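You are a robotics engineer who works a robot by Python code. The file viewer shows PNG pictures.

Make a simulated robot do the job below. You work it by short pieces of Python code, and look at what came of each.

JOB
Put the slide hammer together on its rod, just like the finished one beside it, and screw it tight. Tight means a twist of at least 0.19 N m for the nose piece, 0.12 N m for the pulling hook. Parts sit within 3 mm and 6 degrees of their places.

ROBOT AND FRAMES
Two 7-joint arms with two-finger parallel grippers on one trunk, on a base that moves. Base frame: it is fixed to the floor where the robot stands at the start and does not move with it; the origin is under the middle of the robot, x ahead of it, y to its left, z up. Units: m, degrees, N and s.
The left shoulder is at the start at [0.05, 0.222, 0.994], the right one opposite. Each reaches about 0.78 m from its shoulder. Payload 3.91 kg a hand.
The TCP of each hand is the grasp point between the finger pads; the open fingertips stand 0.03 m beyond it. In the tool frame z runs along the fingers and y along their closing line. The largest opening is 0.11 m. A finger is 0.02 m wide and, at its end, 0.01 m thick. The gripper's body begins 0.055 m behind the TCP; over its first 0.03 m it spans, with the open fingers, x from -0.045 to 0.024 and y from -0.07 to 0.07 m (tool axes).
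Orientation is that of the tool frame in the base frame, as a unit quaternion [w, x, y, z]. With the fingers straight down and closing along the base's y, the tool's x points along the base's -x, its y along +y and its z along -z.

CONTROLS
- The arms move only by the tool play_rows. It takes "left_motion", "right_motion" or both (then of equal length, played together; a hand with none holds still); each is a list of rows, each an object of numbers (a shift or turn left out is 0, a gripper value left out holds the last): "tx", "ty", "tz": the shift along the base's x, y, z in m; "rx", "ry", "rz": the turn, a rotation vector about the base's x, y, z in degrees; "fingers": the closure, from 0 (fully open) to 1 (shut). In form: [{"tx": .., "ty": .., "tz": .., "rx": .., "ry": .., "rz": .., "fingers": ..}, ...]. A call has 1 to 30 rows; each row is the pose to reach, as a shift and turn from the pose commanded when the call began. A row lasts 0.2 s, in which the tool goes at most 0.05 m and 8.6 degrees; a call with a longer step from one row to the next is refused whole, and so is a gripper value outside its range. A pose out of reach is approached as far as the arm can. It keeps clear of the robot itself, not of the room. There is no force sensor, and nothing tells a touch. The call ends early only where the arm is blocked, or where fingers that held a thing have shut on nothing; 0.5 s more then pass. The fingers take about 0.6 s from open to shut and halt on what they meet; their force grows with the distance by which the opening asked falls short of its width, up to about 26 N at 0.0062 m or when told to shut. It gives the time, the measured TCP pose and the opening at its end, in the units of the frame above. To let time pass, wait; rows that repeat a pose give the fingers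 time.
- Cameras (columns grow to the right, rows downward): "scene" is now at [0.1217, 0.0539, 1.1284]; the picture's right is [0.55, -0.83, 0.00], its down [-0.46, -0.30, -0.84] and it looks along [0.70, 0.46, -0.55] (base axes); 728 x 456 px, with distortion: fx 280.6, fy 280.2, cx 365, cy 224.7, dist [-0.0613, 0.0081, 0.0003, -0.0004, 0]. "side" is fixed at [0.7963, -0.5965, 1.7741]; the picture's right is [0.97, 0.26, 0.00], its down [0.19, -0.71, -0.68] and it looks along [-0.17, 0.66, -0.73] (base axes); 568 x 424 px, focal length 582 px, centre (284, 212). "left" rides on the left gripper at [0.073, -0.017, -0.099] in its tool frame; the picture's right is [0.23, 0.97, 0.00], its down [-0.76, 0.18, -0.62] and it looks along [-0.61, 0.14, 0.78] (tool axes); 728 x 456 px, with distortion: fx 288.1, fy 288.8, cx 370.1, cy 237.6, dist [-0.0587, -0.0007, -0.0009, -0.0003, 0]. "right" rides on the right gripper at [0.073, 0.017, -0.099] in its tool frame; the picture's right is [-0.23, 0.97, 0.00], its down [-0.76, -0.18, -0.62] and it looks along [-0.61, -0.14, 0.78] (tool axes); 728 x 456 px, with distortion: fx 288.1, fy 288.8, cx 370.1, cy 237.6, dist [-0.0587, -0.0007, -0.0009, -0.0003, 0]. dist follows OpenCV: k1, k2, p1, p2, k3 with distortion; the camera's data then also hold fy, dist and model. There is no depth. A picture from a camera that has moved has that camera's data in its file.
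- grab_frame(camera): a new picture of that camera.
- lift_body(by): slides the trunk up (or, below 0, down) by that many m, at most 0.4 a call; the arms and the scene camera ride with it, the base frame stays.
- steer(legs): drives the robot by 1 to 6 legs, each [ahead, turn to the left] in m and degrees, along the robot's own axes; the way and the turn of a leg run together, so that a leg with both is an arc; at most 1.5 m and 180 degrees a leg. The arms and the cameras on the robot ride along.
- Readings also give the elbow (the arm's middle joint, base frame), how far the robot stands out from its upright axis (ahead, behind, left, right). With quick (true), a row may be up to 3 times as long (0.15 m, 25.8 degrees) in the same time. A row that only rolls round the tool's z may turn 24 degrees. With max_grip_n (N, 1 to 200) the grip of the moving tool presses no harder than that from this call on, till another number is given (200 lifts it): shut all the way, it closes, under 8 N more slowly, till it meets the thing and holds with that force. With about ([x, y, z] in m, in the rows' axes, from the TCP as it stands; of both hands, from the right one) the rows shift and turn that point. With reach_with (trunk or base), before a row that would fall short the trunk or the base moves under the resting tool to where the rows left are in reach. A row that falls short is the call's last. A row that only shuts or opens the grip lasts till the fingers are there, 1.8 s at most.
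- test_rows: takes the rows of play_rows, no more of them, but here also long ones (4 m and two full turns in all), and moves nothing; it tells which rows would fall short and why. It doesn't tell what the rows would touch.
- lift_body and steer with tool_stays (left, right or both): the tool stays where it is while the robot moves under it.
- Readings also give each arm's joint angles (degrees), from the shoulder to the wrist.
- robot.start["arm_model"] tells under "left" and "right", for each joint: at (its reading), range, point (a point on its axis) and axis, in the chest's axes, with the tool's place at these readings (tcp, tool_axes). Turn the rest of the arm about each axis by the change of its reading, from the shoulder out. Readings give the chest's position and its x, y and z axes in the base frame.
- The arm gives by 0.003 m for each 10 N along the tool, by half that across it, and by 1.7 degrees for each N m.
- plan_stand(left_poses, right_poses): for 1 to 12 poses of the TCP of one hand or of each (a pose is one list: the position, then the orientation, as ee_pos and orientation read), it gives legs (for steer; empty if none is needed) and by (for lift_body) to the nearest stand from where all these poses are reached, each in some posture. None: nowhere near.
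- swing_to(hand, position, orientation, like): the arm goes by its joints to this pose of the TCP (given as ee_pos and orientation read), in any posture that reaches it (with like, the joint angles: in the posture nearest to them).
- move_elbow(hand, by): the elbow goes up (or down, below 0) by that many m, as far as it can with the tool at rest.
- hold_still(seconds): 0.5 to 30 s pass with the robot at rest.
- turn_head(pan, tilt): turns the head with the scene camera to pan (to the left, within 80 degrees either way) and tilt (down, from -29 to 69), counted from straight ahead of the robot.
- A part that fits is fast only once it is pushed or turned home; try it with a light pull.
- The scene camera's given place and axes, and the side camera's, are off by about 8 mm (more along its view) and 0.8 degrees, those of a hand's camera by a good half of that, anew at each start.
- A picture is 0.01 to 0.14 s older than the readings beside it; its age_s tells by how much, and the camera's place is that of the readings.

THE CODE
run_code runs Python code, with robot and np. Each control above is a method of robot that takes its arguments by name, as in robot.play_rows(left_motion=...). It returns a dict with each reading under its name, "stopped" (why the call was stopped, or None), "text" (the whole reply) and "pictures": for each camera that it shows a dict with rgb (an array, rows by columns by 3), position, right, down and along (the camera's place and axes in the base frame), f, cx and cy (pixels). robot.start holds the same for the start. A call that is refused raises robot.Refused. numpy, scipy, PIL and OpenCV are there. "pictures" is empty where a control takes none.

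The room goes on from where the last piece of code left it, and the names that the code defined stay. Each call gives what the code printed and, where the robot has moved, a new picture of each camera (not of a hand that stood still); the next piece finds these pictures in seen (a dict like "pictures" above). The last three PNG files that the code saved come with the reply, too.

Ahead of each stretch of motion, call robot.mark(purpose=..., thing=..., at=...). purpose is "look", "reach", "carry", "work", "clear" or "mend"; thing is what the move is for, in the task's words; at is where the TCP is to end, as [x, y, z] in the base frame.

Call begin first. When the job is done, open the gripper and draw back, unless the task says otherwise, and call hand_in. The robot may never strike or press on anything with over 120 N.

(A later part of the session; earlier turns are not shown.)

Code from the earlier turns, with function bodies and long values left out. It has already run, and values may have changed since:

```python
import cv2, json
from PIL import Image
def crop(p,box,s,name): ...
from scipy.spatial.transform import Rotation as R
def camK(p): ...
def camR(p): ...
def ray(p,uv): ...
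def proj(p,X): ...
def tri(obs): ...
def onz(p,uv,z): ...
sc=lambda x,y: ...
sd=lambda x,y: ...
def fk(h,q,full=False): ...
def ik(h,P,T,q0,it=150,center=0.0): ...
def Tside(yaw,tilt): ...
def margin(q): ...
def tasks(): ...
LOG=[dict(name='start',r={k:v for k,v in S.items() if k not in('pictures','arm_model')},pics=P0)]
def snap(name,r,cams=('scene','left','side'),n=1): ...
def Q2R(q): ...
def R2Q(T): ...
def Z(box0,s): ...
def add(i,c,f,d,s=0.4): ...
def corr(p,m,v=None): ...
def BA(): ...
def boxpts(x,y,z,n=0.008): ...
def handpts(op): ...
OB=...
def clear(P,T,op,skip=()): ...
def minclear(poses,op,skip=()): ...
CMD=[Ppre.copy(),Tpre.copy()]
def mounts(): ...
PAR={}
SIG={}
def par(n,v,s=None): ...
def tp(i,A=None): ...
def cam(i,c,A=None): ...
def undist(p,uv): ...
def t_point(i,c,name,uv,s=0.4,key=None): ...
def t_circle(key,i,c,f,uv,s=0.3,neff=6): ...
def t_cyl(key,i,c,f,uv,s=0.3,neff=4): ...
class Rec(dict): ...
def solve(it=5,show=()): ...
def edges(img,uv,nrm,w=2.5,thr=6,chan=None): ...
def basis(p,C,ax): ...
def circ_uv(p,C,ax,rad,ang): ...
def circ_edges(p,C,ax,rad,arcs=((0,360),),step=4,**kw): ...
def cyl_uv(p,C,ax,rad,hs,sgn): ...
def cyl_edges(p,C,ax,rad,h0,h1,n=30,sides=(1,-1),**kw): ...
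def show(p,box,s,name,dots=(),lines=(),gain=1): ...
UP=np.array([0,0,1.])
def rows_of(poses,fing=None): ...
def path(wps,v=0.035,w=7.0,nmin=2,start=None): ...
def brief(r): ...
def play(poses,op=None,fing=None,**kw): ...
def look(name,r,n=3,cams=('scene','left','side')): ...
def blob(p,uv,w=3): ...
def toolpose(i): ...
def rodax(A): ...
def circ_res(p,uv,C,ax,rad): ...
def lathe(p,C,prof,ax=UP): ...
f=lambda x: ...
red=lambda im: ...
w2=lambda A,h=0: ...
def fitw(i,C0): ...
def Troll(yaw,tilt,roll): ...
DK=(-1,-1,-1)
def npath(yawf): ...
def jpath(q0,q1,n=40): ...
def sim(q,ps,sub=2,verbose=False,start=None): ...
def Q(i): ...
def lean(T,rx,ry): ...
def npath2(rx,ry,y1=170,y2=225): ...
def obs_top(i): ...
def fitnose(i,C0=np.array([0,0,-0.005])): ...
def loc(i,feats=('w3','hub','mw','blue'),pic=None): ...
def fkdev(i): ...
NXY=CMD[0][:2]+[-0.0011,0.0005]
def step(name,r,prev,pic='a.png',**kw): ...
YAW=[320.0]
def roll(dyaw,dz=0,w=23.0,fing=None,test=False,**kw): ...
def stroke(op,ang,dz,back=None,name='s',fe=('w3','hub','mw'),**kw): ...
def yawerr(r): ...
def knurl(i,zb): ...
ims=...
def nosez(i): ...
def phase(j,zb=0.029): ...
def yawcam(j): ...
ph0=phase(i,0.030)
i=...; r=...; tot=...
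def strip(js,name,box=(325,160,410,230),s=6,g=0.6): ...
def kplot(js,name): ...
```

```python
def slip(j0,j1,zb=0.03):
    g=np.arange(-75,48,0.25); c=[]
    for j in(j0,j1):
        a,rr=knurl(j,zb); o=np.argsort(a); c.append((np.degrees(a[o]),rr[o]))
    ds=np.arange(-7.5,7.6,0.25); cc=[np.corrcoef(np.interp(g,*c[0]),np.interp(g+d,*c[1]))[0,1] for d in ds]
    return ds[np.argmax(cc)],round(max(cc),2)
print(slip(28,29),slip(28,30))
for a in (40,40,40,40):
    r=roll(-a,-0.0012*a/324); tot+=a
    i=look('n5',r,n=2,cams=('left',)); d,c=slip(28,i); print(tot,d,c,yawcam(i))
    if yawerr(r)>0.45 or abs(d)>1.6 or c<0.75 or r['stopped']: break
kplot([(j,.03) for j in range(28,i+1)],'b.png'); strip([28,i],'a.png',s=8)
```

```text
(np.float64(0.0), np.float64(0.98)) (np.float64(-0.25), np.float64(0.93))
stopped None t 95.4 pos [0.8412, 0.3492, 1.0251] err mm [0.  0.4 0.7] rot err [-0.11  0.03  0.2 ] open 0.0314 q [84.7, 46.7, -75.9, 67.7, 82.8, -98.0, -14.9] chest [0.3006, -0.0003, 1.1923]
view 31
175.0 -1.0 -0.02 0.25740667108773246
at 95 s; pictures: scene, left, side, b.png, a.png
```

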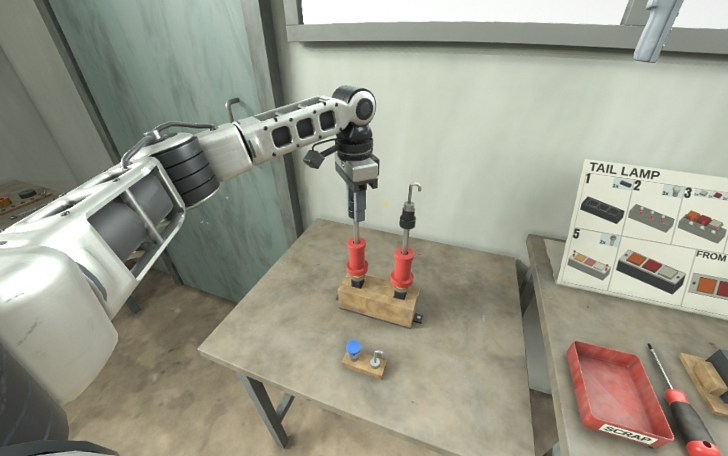

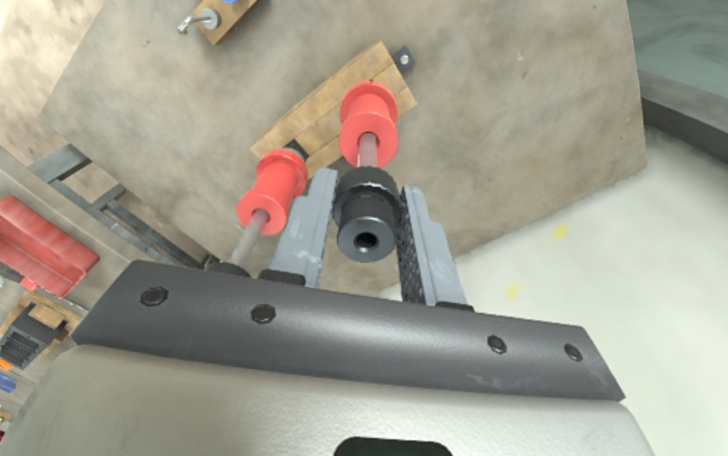

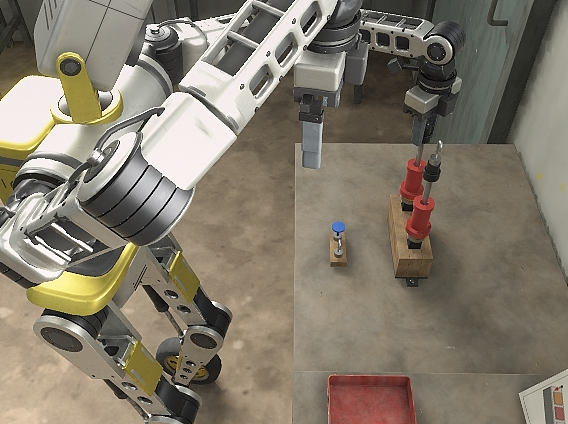

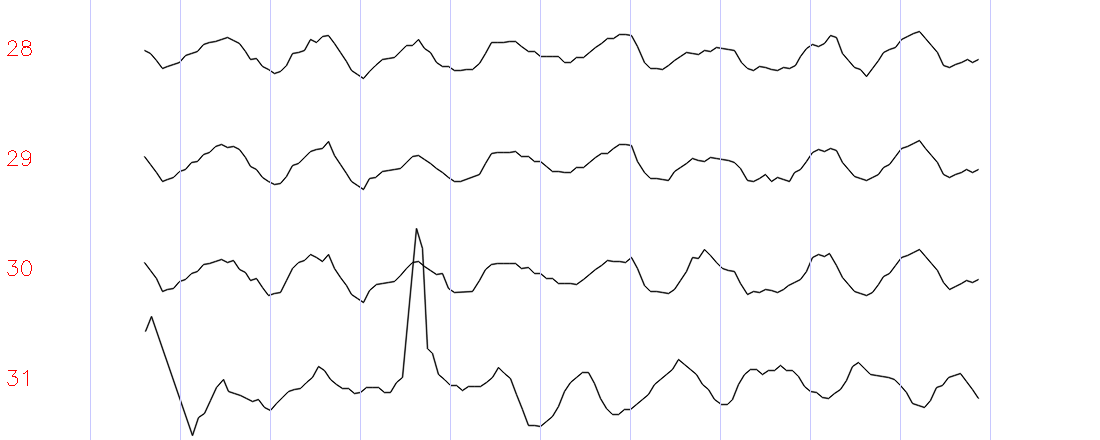

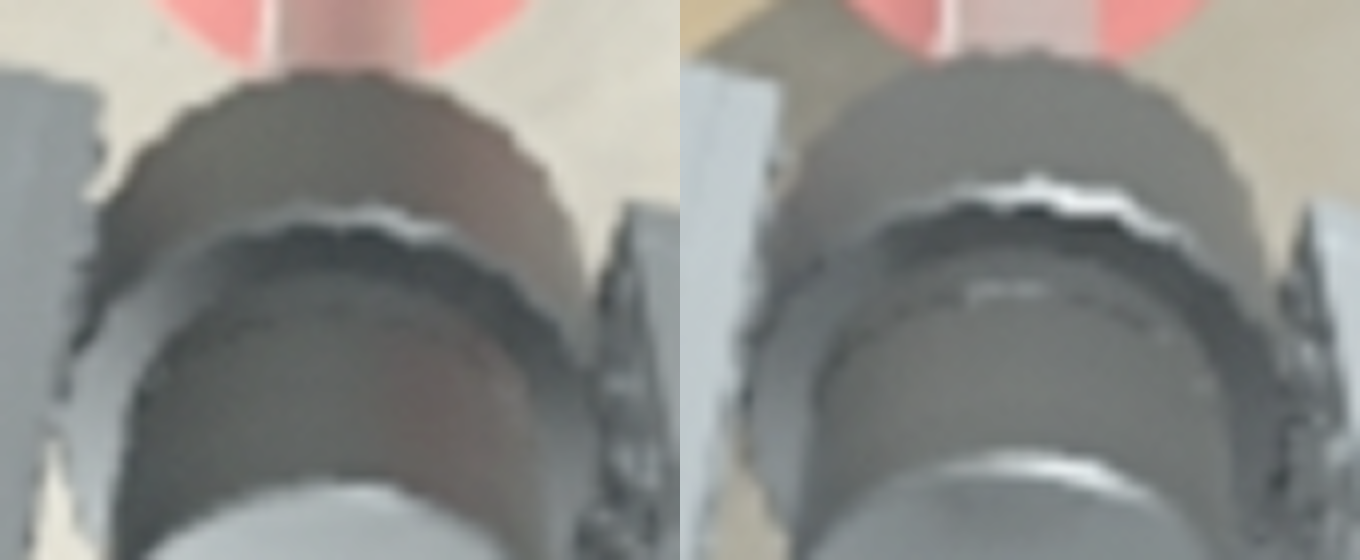

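```python
r=play([(CMD[0],CMD[1])],fing=[1.0],max_grip_n=200)
i0=look('n6a',r,n=2,cams=('left',))
r=roll(-52,0,w=12)
i=look('n6',r,n=2); print(slip(i0,i,0.031),yawcam(i0),yawcam(i))
kplot([(j,.031) for j in (31,i0,i)],'b.png'); strip([i0,i],'a.png',s=8)
```

```text
stopped None t 96.4 pos [0.8412, 0.3491, 1.0251] err mm [0.  0.3 0.7] rot err [-0.14 -0.07  0.2 ] open 0.0311 q [84.6, 46.8, -75.9, 67.8, 82.8, -97.9, -15.0] chest [0.3005, -0.0003, 1.1923]
view 32
stopped None t 98.0 pos [0.8399, 0.3488, 1.0247] err mm [-1.2  0.   0.3] rot err [-0.08  0.08 -0.08] open 0.0311 q [85.6, 46.9, -77.6, 67.8, 83.8, -97.3, -67.2] chest [0.3005, -0.0002, 1.1917]
view 33
(np.float64(-4.25), np.float64(0.27)) 0.19752402193913776 -0.07020369805860605
at 98 s; pictures: scene, left, side, b.png, a.png
```

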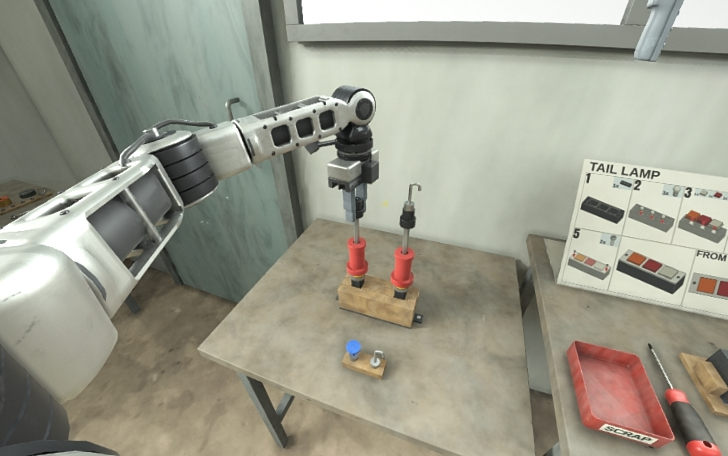

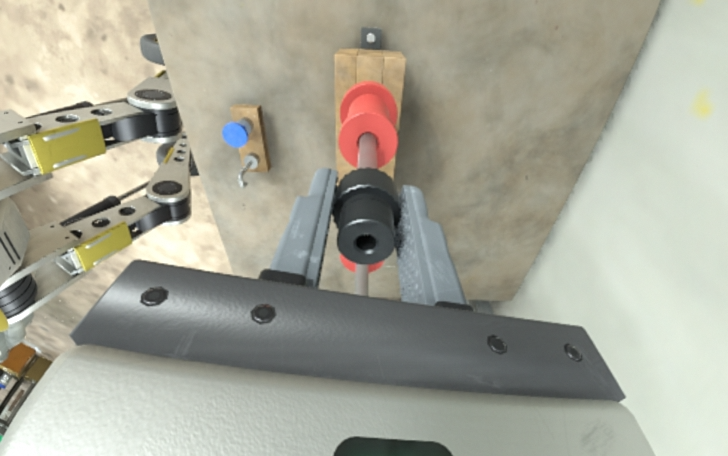

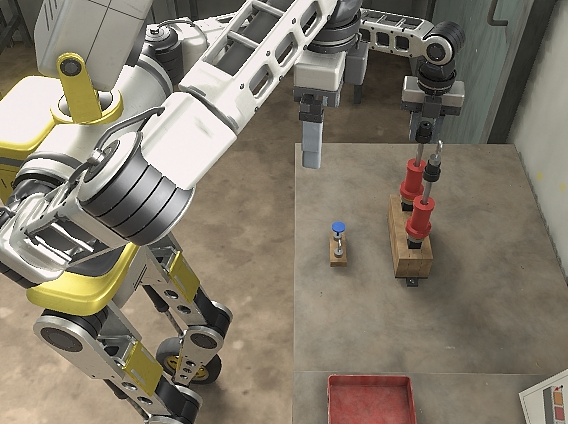

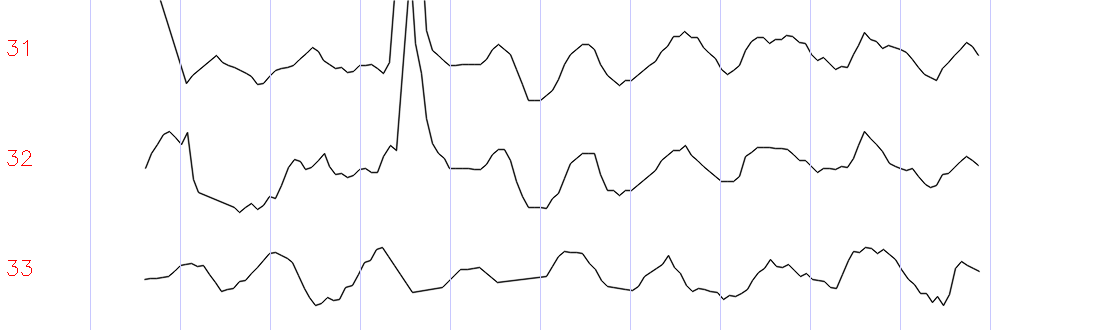

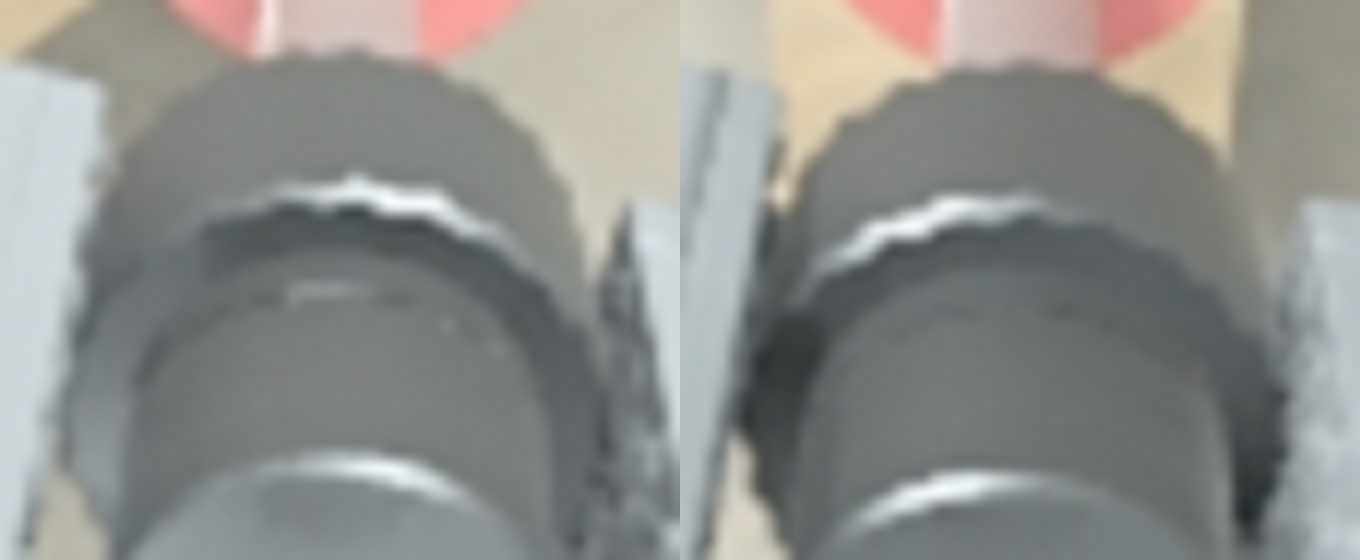

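```python
tp(30); PAR['v30_left'][:3]=PAR['v27_left'][:3]; loc(30,feats=('w3','hub','mw')); print(nosez(30),PAR['mhookbase'][2]-0.012)
Xm,e=tri([(cam(6,'left'),Z((420,30),4)(760,158)),(cam(8,'left'),Z((490,60),5)(927,203)),(cam(2,'scene'),Z((275,170),5)(723,100)),(cam(2,'right'),Z((390,0),5)(955,922))]); d=Xm-PAR['mhookbase']; print(d,np.degrees(np.arctan2(d[1],d[0])),e)
def hookline(C,yaw,Rb=0.009,H=0.034,tipz=0.027):
    e=np.array([np.cos(np.radians(yaw)),np.sin(np.radians(yaw)),0]); a=np.linspace(0,np.pi,15)
    return np.vstack([C,C+UP*H+np.outer(Rb*(1-np.cos(a)),e)+np.outer(Rb*np.sin(a),UP),C+2*Rb*e+UP*tipz])
p=cam(17,'left'); e=circ_edges(p,PAR['hookbase'],UP,0.01,arcs=((-150,150),),w=4,chan=(-1,0,2)); t_circle('hb17',17,'left',lambda A:(A['hookbase'],UP,A['hub_r']),e,s=0.6,neff=3)
solve(show=['hookbase','zt','rodtop','mhookbase'])
ims=[]
for j,c in((16,'left'),(17,'left'),(31,'left'),(33,'left'),(21,'left'),(2,'scene')):
    p=cam(j,c); hl=proj(p,hookline(PAR['hookbase'],-77)); m=hl.mean(0); w=60 if j in(16,17) else 30
    x0=int(np.clip(m[0]-w,0,728-2*w)); y0=int(np.clip(m[1]-w,0,456-2*w))
    show(p,(x0,y0,x0+2*w,y0+2*w),240//w,'t.png',[],[hl]+lathe(p,PAR['hookbase'],[(0,0.01),(-0.012,0.01)])); ims.append(np.array(Image.open('t.png')))
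Image.fromarray(np.vstack([np.hstack(ims[:3]),np.hstack(ims[3:])])).save('a.png')
p=cam(8,'left'); show(p,(560,60,720,180),6,'b.png',[],[proj(p,hookline(PAR['mhookbase'],-77))])
import os; os.remove('t.png')
```

```text
view 30 TCP [ 840.6848  348.3656 1023.6   ] minus cmd [-0.4652 -0.4344 -0.9   ]
nose top in tool [ 0.236  -0.13   -9.8141] 0.21941986338631234
[ 841.79    348.6472 1031.7704] 1.032510810163488
[ 0.004  -0.0163  0.031 ] -76.0677968669693 [array([ 0.1662, -1.42  ]), array([ 1.6052, -3.0013]), array([-0.0886,  0.3684]), array([-0.2595, -0.8618])]
chi 170.9 [('nh16', 9.8), ('n16', 7.0), ('wh6', 6.1), ('nh11', 5.1)]
hookbase [708.33 215.56 748.35] +- [0.4  0.49 0.83]
zt [718.74] +- [0.62]
rodtop [ 841.98  348.47 1009.45] +- [0.39 0.21 0.65]
mhookbase [ 866.63  241.34 1044.4 ] +- [0.36 0.29 0.52]
at 98 s; pictures: a.png, b.png
```

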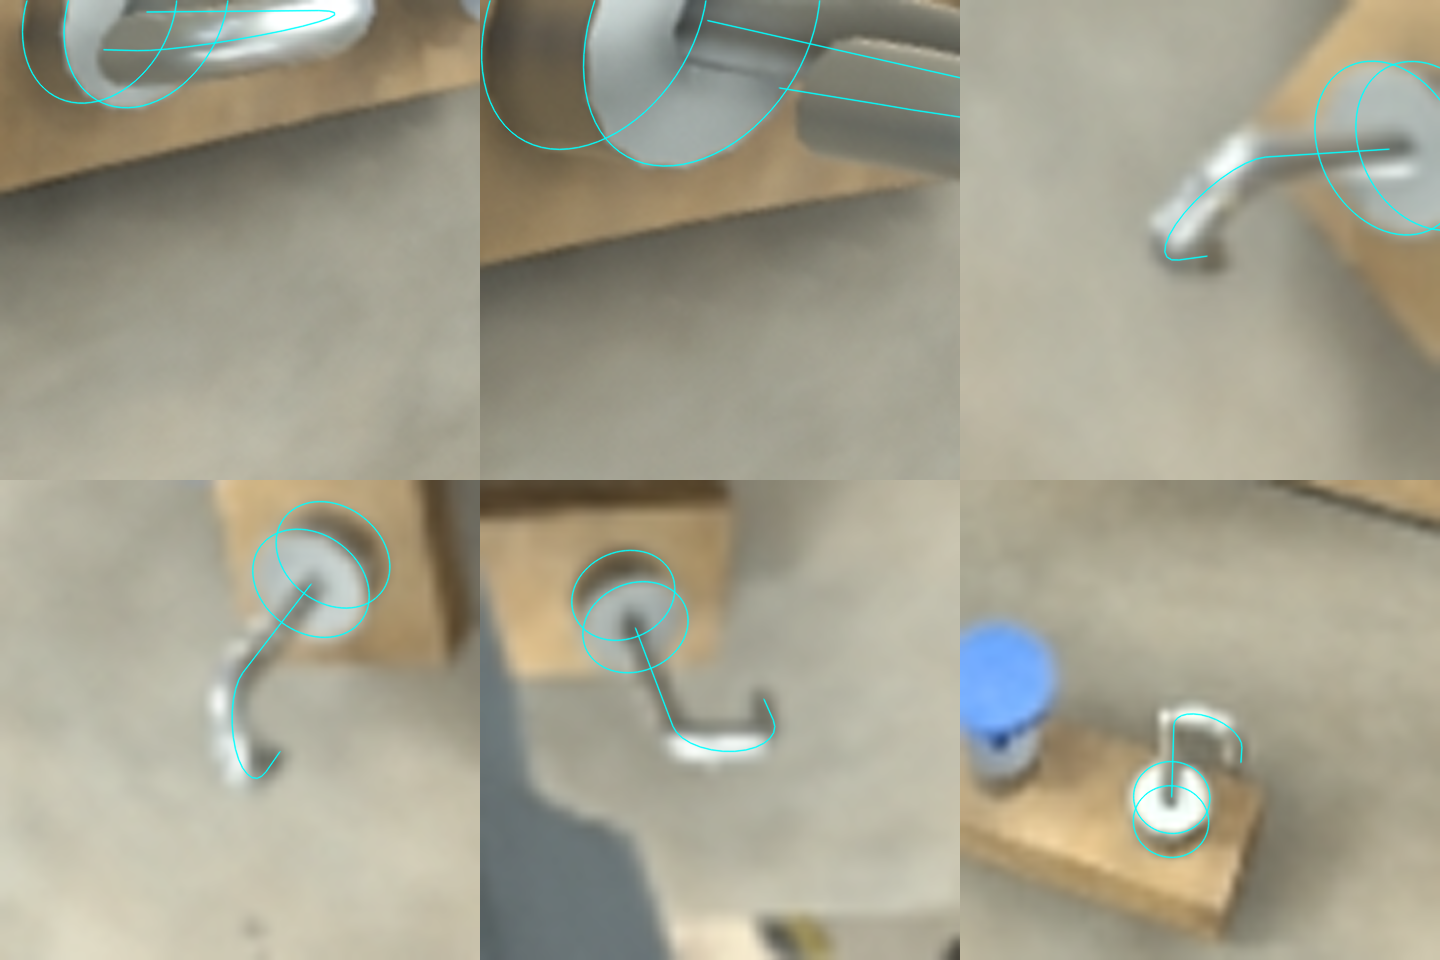

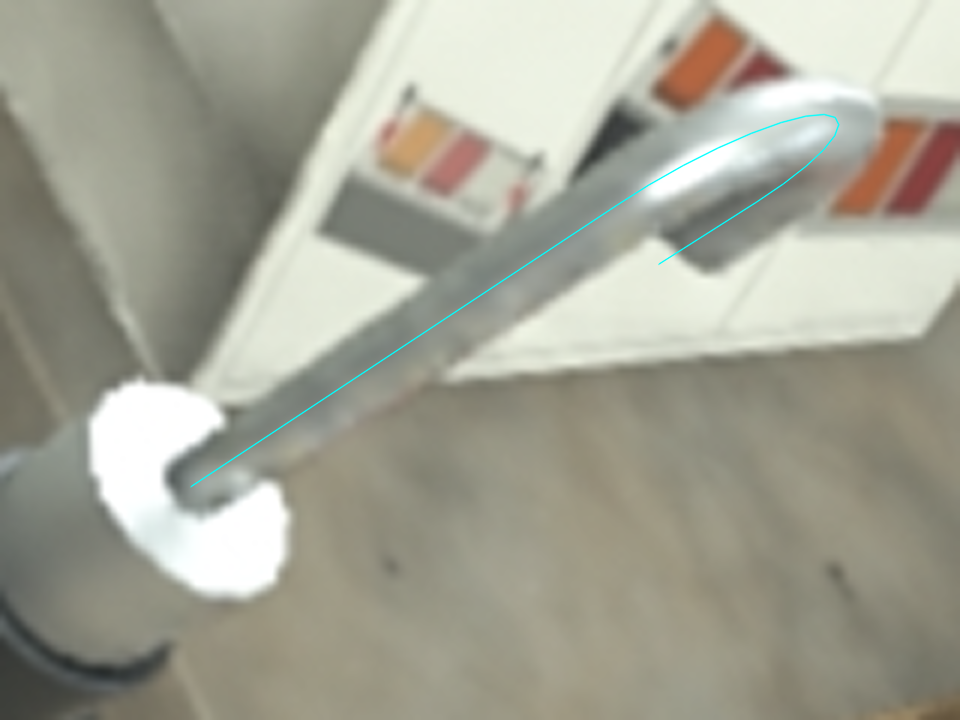

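```python
OB['nose']=('c',0.842,0.3484,0.012,0.72,1.0325); OB['nose2']=('c',0.842,0.3484,0.0156,0.72,1.0125); print(YAW)
HB=PAR['hookbase'].copy(); Ph=np.r_[HB[:2],HB[2]-0.012+0.0018+0.0295]; Th=Tside(302,90); Phpre=np.r_[HB[:2],0.853]
ps=path([(np.r_[NXY,1.072],Tside(120,90)),([0.79,0.335,1.075],Tside(155,90)),([0.735,0.275,0.98],Tside(225,90)),(Phpre,Th)],w=8.3,v=0.03)
print(len(ps),minclear(ps,0.05)); print(robot.test_rows(left_motion=rows_of(ps))['text'])
CH=np.array([0.3,0,1.192]); o=sim(Q(33),ps)
for (P,T),(q,e) in list(zip(ps,o))[::3]+[(ps[-1],o[-1])]: print(np.round(P,3),np.round(q),round(min(clear(P,T,0.05).values()),3))
```

```text
[93.0]
27 {'table': 0.103, 'rod': 0.018, 'mw': 0.058, 'mtop': 0.035, 'mhook': 0.042, 'weight': 0.074, 'nose': 0.012, 'hook': 0.032, 'blue': 0.05, 'block': 0.093, 'wfl': 0.103, 'nose2': 0.009}
left hand would fall short: row 23, 24, 25, 26, 27 (row 23: joint 7 at its end (1 is at the shoulder); short by 0.002 m and 36.0 degrees; another posture of the arm reaches the last pose; with reach_with the robot looks for a place from which the rows are in reach)
[0.841 0.349 1.033] [ 86.  47. -77.  68.  84. -98. -64.] 0.009
[0.841 0.349 1.072] [  90.   46.  -76.   66.   84. -103.  -41.] 0.016
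[0.807 0.341 1.075] [  89.   52.  -74.   79.   86. -104.  -10.] 0.012
[0.776 0.326 1.069] [  87.   57.  -73.   90.   88. -104.   21.] 0.039
[0.755 0.304 1.035] [  83.   59.  -74.   98.   88. -100.   52.] 0.043
[0.739 0.281 0.991] [ 78.  59. -76. 104.  85. -95.  82.] 0.035
[0.727 0.261 0.953] [ 73.  57. -78. 107.  81. -90. 111.] 0.048
[0.717 0.241 0.913] [ 68.  55. -80. 108.  76. -86. 139.] 0.064
[0.71  0.223 0.871] [ 63.  52. -81. 106.  70. -83. 167.] 0.049
[0.708 0.216 0.853] [ 46.  47. -62. 105.  61. -91. 172.] 0.032
at 98 s; pictures: scene, side
```

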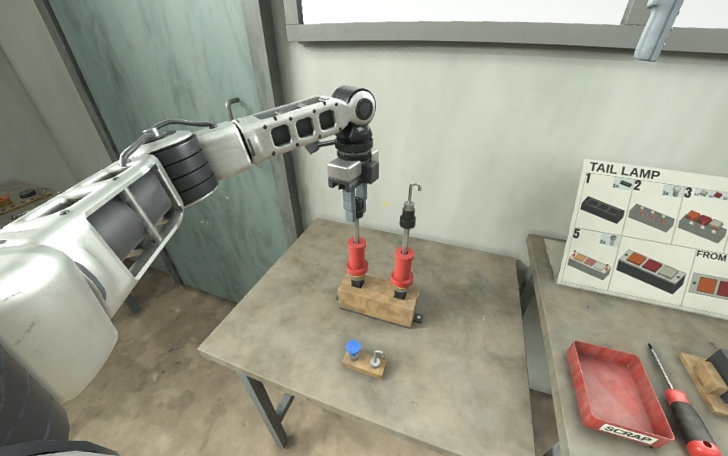

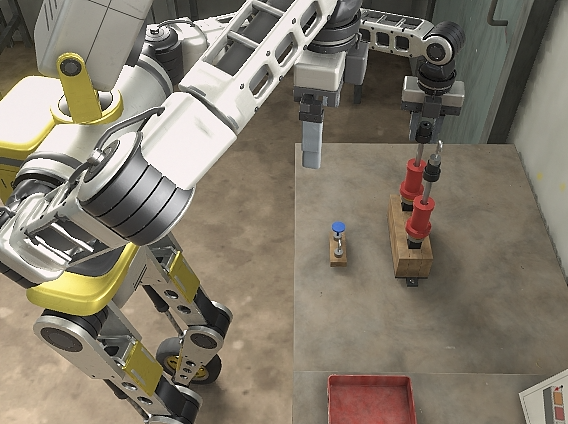

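```python
Th=Tside(120,90)
ps=path([(np.r_[NXY,1.072],Tside(97,90)),([0.79,0.335,1.075],Tside(103,90)),([0.73,0.275,0.98],Tside(112,90)),(Phpre,Th)],w=8.3,v=0.033)
mc=minclear(ps,0.05); print(len(ps),mc); t=robot.test_rows(left_motion=rows_of(ps))['text']; print(t)
if t.startswith('every') and min(mc['mtop'],mc['mhook'])>0.02:
    robot.mark(purpose='clear',thing='nose piece',at=np.r_[NXY,1.072].tolist())
    play([(CMD[0],CMD[1])],op=0.05)
    robot.mark(purpose='reach',thing='pulling hook',at=Ph.tolist())
    r=play(ps); i=look('hpre',r)
    p=cam(i,'left'); show(p,(290,90,450,250),6,'a.png',[],[proj(p,hookline(HB,-77,H=0.035,tipz=0.029))]+lathe(p,HB,[(0,0.01),(-0.012,0.01)]))
    p=cam(i,'scene'); show(p,(325,170,435,305),8,'c.png')
```

```text
13 {'table': 0.103, 'rod': 0.019, 'mw': 0.053, 'mtop': 0.043, 'mhook': 0.049, 'weight': 0.083, 'nose': 0.012, 'hook': 0.032, 'blue': 0.051, 'block': 0.093, 'wfl': 0.104, 'nose2': 0.009}
every row is in reach
stopped None t 98.5 pos [0.8399, 0.3488, 1.0246] err mm [-1.2  0.   0.2] rot err [-0.08  0.08 -0.08] open 0.0504 q [85.6, 46.9, -77.6, 67.8, 83.8, -97.3, -67.2] chest [0.3006, -0.0001, 1.1917]
stopped None t 101.5 pos [0.708, 0.2154, 0.853] err mm [-0.3 -0.2  0. ] rot err [0.23 0.4  0.25] open 0.0504 q [64.5, 49.8, -86.4, 104.4, 70.0, -79.0, -4.0] chest [0.3004, 0.0007, 1.1949]
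view 34
at 101 s; pictures: scene, left, side, a.png, c.png
```

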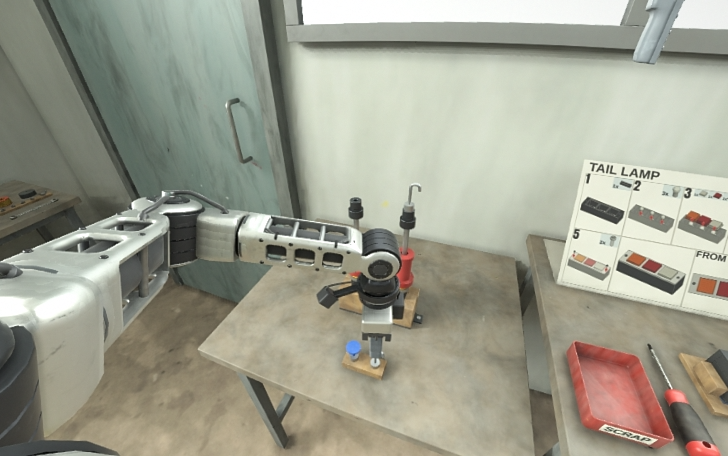

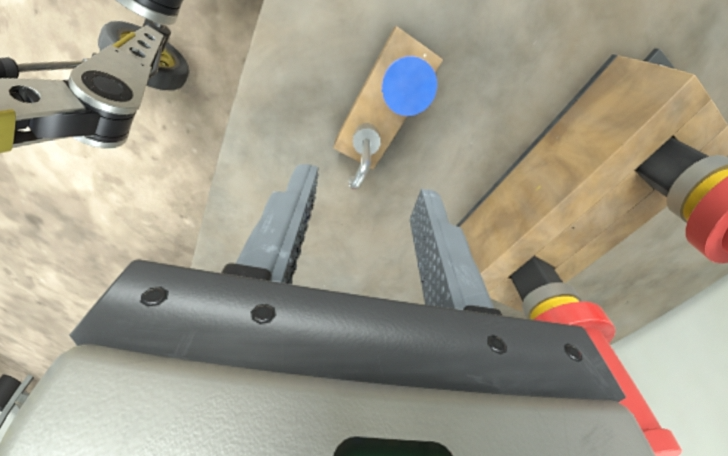

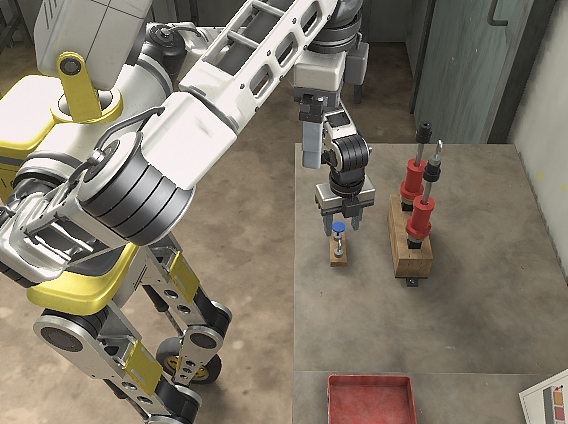

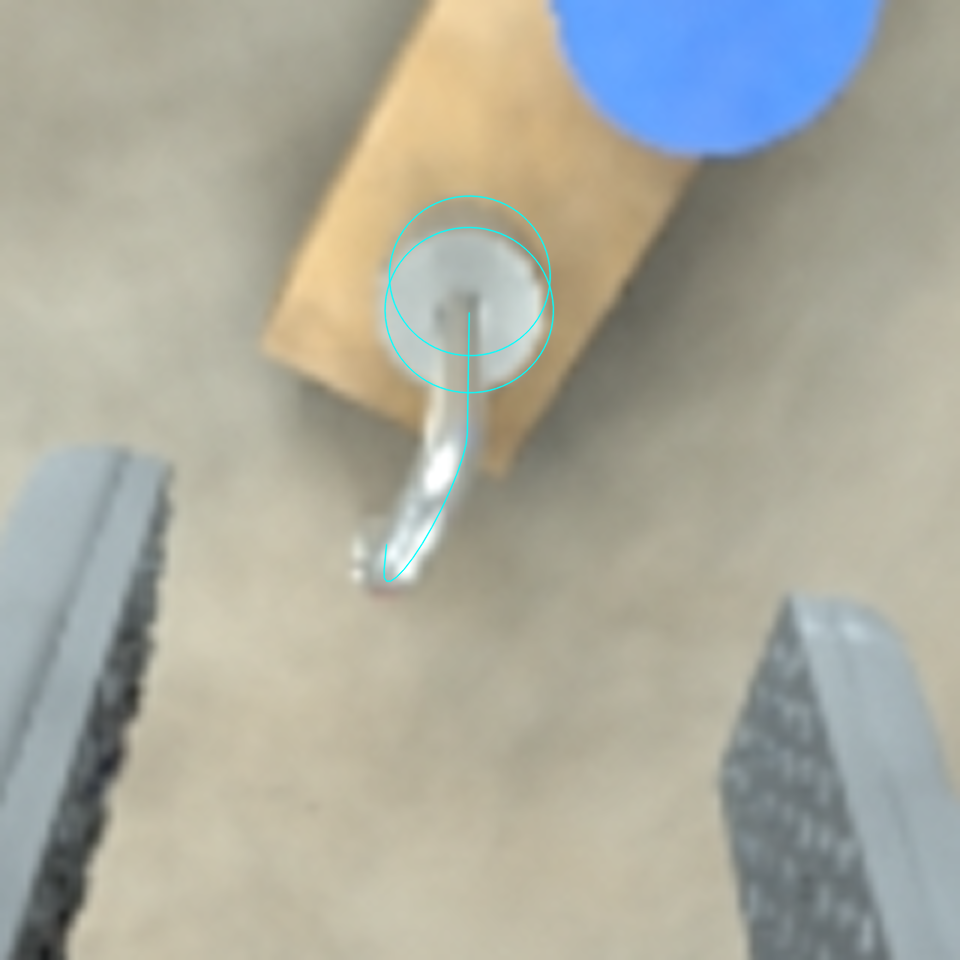

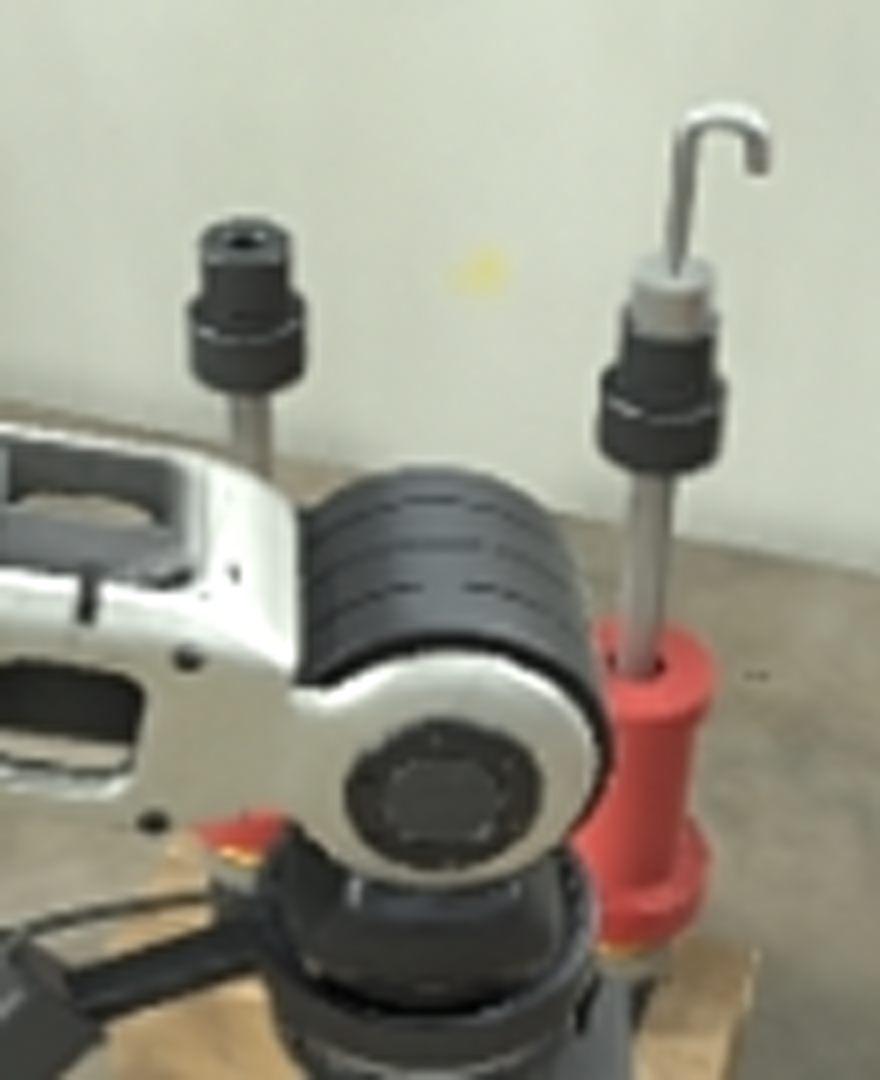

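```python
SIG['v34_left'][:3]=0.0007
p=cam(34,'left'); e=circ_edges(p,onz(p,Z((290,90),6)(462,311),HB[2]),UP,0.01,arcs=((-150,150),),w=2.5,chan=(0,0,1)); t_circle('hb34',34,'left',lambda A:(A['hookbase'],UP,A['hub_r']),e)
e2=circ_edges(p,PAR['blue'],UP,0.015,w=3,chan=(-1,0,1)); t_circle('bl34',34,'left',lambda A:(A['blue'],UP,A['blue_r']),e2)
solve(show=['hookbase','blue','blue_r','hub_r','v34_left']); HB=PAR['hookbase'].copy()
P,T=tp(34); bias=P+T@[0,0,0.025]-(CMD[0]-[0,0,0.025]); print(bias)
Ph=np.r_[HB[:2]-bias[:2],HB[2]-0.012+0.002+0.0295]
r=play(path([(Ph,Th)],v=0.022),op=0.036); i=look('hat',r)
p=cam(i,'left'); show(p,(300,140,440,300),6,'a.png',[],[proj(p,hookline(HB,-77,H=0.035,tipz=0.029))]+lathe(p,HB,[(0,0.01),(-0.012,0.01)]))
pt=cam(0,'tool'); pt['rgb']=p['rgb']; show(pt,(300,140,440,300),6,'b.png',[],lathe(pt,np.array([0,0,0.0195]),[(0,0.01),(-0.012,0.01)],ax=np.array([0,0,-1.])))
```

```text
chi 175.7 [('nh16', 9.8), ('n16', 7.1), ('wh6', 6.1), ('nh11', 5.1)]
hookbase [708.22 215.49 748.46] +- [0.34 0.3  0.68]
blue [697.38 262.32 777.3 ] +- [0.36 0.31 0.8 ]
blue_r [15.27] +- [0.12]
hub_r [10.] +- [0.05]
v34_left [ 0.48  0.77  0.3   0.08 -0.06 -0.01] +- [0.31 0.36 0.65 0.78 0.78 0.78]
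[0.0003 0.0009 0.0004]
stopped None t 103.2 pos [0.7077, 0.214, 0.767] err mm [-0.2 -0.6 -1. ] rot err [ 0.35 -0.07  0.16] open 0.0354 q [57.6, 44.8, -91.2, 94.1, 63.8, -68.5, -5.4] chest [0.3012, 0.0009, 1.1936]
view 35
at 103 s; pictures: scene, left, side, a.png, b.png
```

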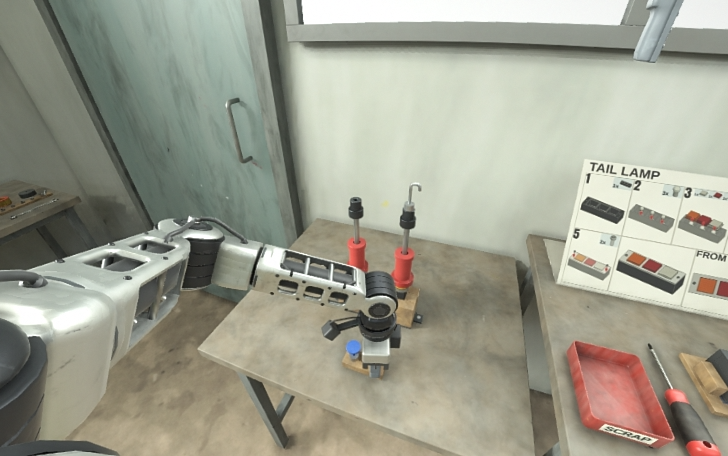

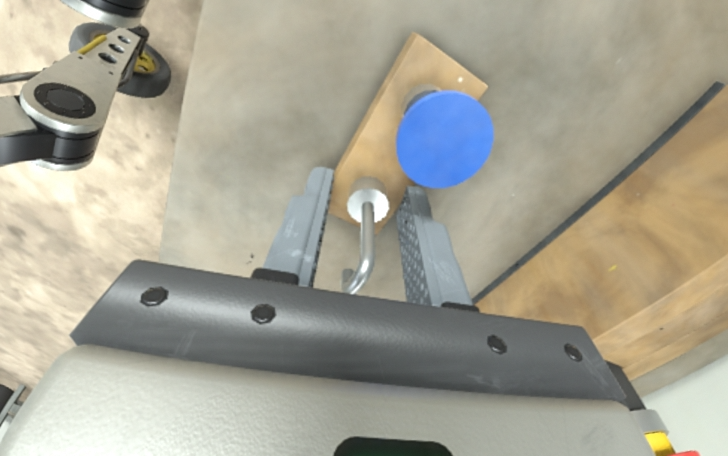

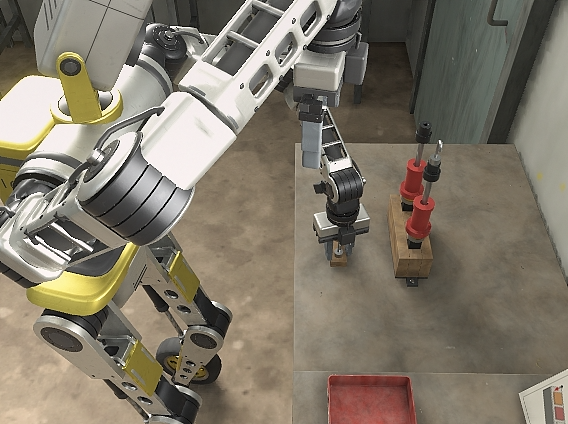

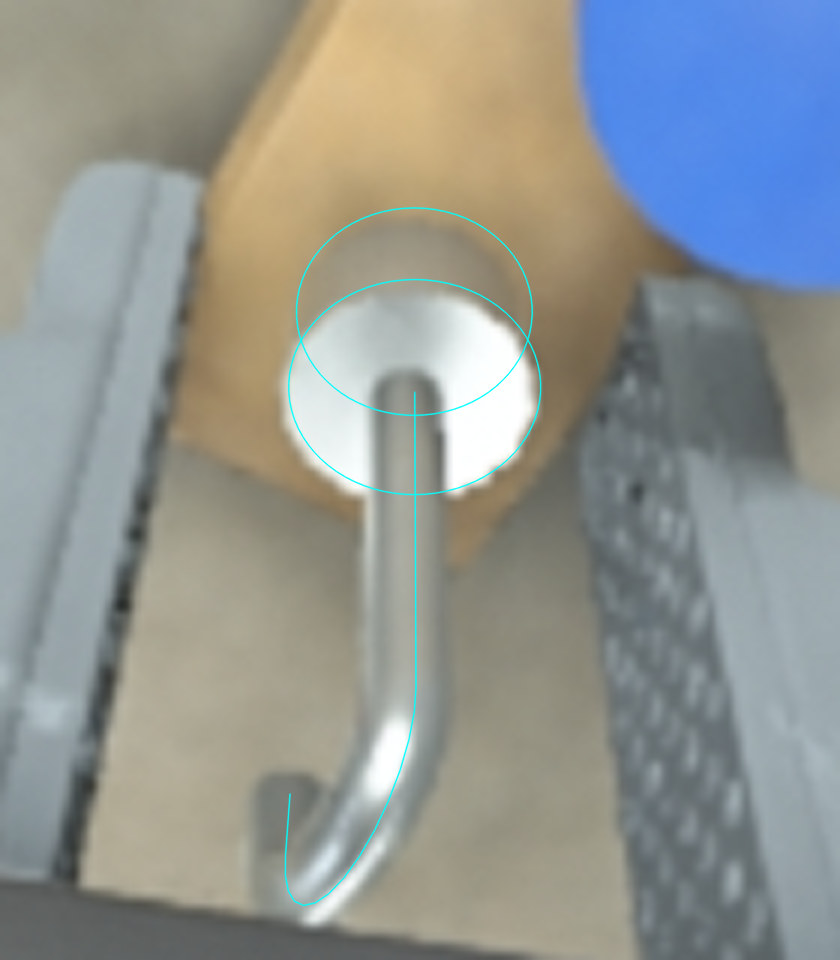

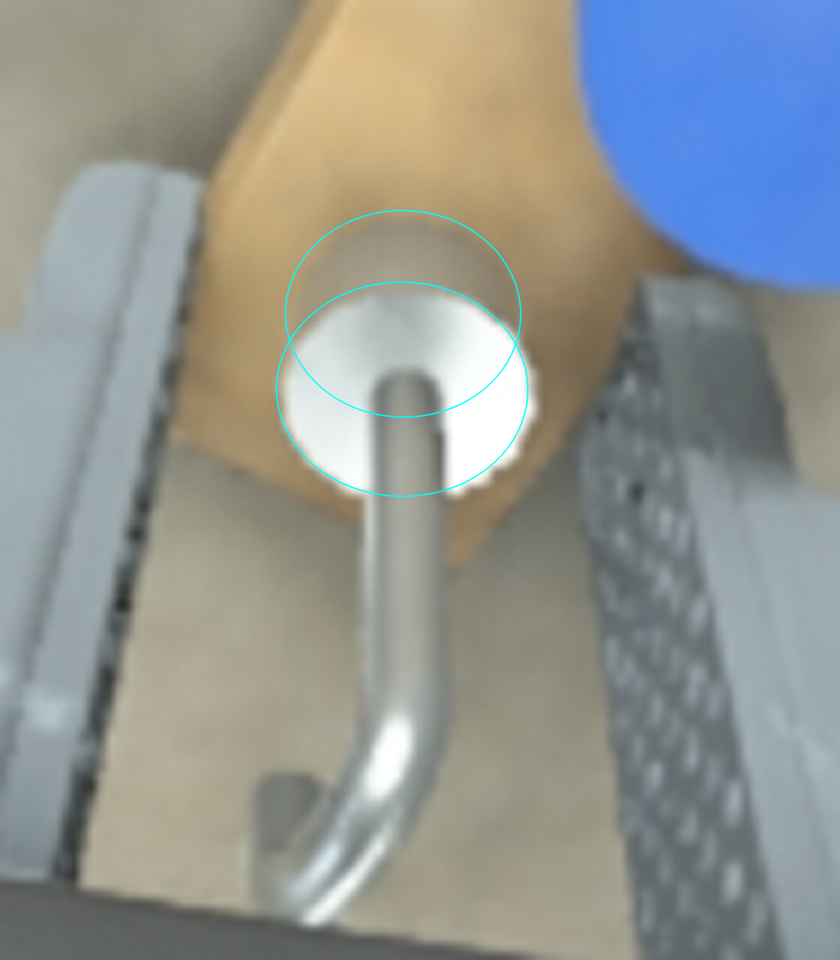

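```python
SIG['v35_left'][:3]=0.0007
p=cam(35,'left'); e=circ_edges(p,onz(p,Z((300,140),6)(409,397),HB[2]),UP,0.01,arcs=((-150,150),),w=2.5,chan=(0,0,1)); t_circle('hb35',35,'left',lambda A:(A['hookbase'],UP,A['hub_r']),e)
e2=circ_edges(p,PAR['blue'],UP,0.015,w=4,chan=(-1,0,1),arcs=((60,300),)); t_circle('bl35',35,'left',lambda A:(A['blue'],UP,A['blue_r']),e2)
solve(show=['hookbase','v35_left']); P,T=tp(35); print('hub top in tool',T.T@(PAR['hookbase']-P)*1e3)
r=play([(CMD[0],CMD[1])],fing=[1.0]); i=look('hgrip',r,cams=('left',))
Pho=np.r_[NXY,1.0322+0.0315+0.024]; Tho=Tside(125,90)
ps=path([(Ph+[0,0,0.012],Th),(Ph+[0,0,0.05],Th),([0.725,0.27,0.98],Tside(122,90)),([0.785,0.335,1.095],Tho),(Pho,Tho)],v=0.03)
mc=minclear(ps,0.02,skip=('hook',)); print(len(ps),mc); t=robot.test_rows(left_motion=rows_of(ps))['text']; print(t)
if t.startswith('every') and 0.016<r['left_opening']<0.022 and min(mc['mtop'],mc['mhook'])>0.02:
    robot.mark(purpose='carry',thing='pulling hook',at=np.r_[NXY,1.068].tolist())
    r=play(ps); i=look('hover',r,n=4,cams=('scene','left','side','right'))
    p=cam(i,'left'); show(p,(300,100,440,300),5,'a.png',[],lathe(p,np.array([0.84195,0.34845,1.0322]),[(0,0.012),(-0.02,0.0155),(-0.038,0.0155)]))
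    p=cam(i,'side'); show(p,(400,85,455,155),14,'b.png')
    p=cam(i,'scene'); show(p,(325,160,390,230),14,'c.png')
```

```text
chi 181.2 [('nh16', 9.9), ('n16', 7.0), ('wh6', 6.1), ('nh11', 5.1)]
hookbase [708.18 215.4  748.53] +- [0.32 0.28 0.62]
v35_left [-0.34  0.89  0.09 -0.04 -0.04  0.07] +- [0.29 0.32 0.43 0.78 0.78 0.78]
hub top in tool [-0.4611  0.6716 19.3243]
stopped None t 103.8 pos [0.7077, 0.2137, 0.7673] err mm [-0.2 -0.9 -0.7] rot err [ 0.35 -0.07  0.16] open 0.0186 q [57.6, 44.8, -91.2, 94.1, 63.9, -68.6, -5.4] chest [0.3011, 0.0008, 1.1935]
view 36
16 {'table': 0.03, 'rod': 0.049, 'collar': 0.097, 'mw': 0.051, 'mtop': 0.049, 'mhook': 0.057, 'weight': 0.086, 'nose': 0.025, 'blue': 0.02, 'block': 0.062, 'wfl': 0.09, 'nose2': 0.045}
every row is in reach
stopped None t 107.5 pos [0.8402, 0.3481, 1.0883] err mm [-1.  -0.7  0.6] rot err [ 0.1  -0.05 -0.13] open 0.0186 q [91.8, 45.2, -75.5, 65.2, 84.3, -105.0, -35.9] chest [0.2994, 0.0013, 1.1947]
view 37
at 107 s; pictures: scene, left, side, a.png, b.png, c.png
```

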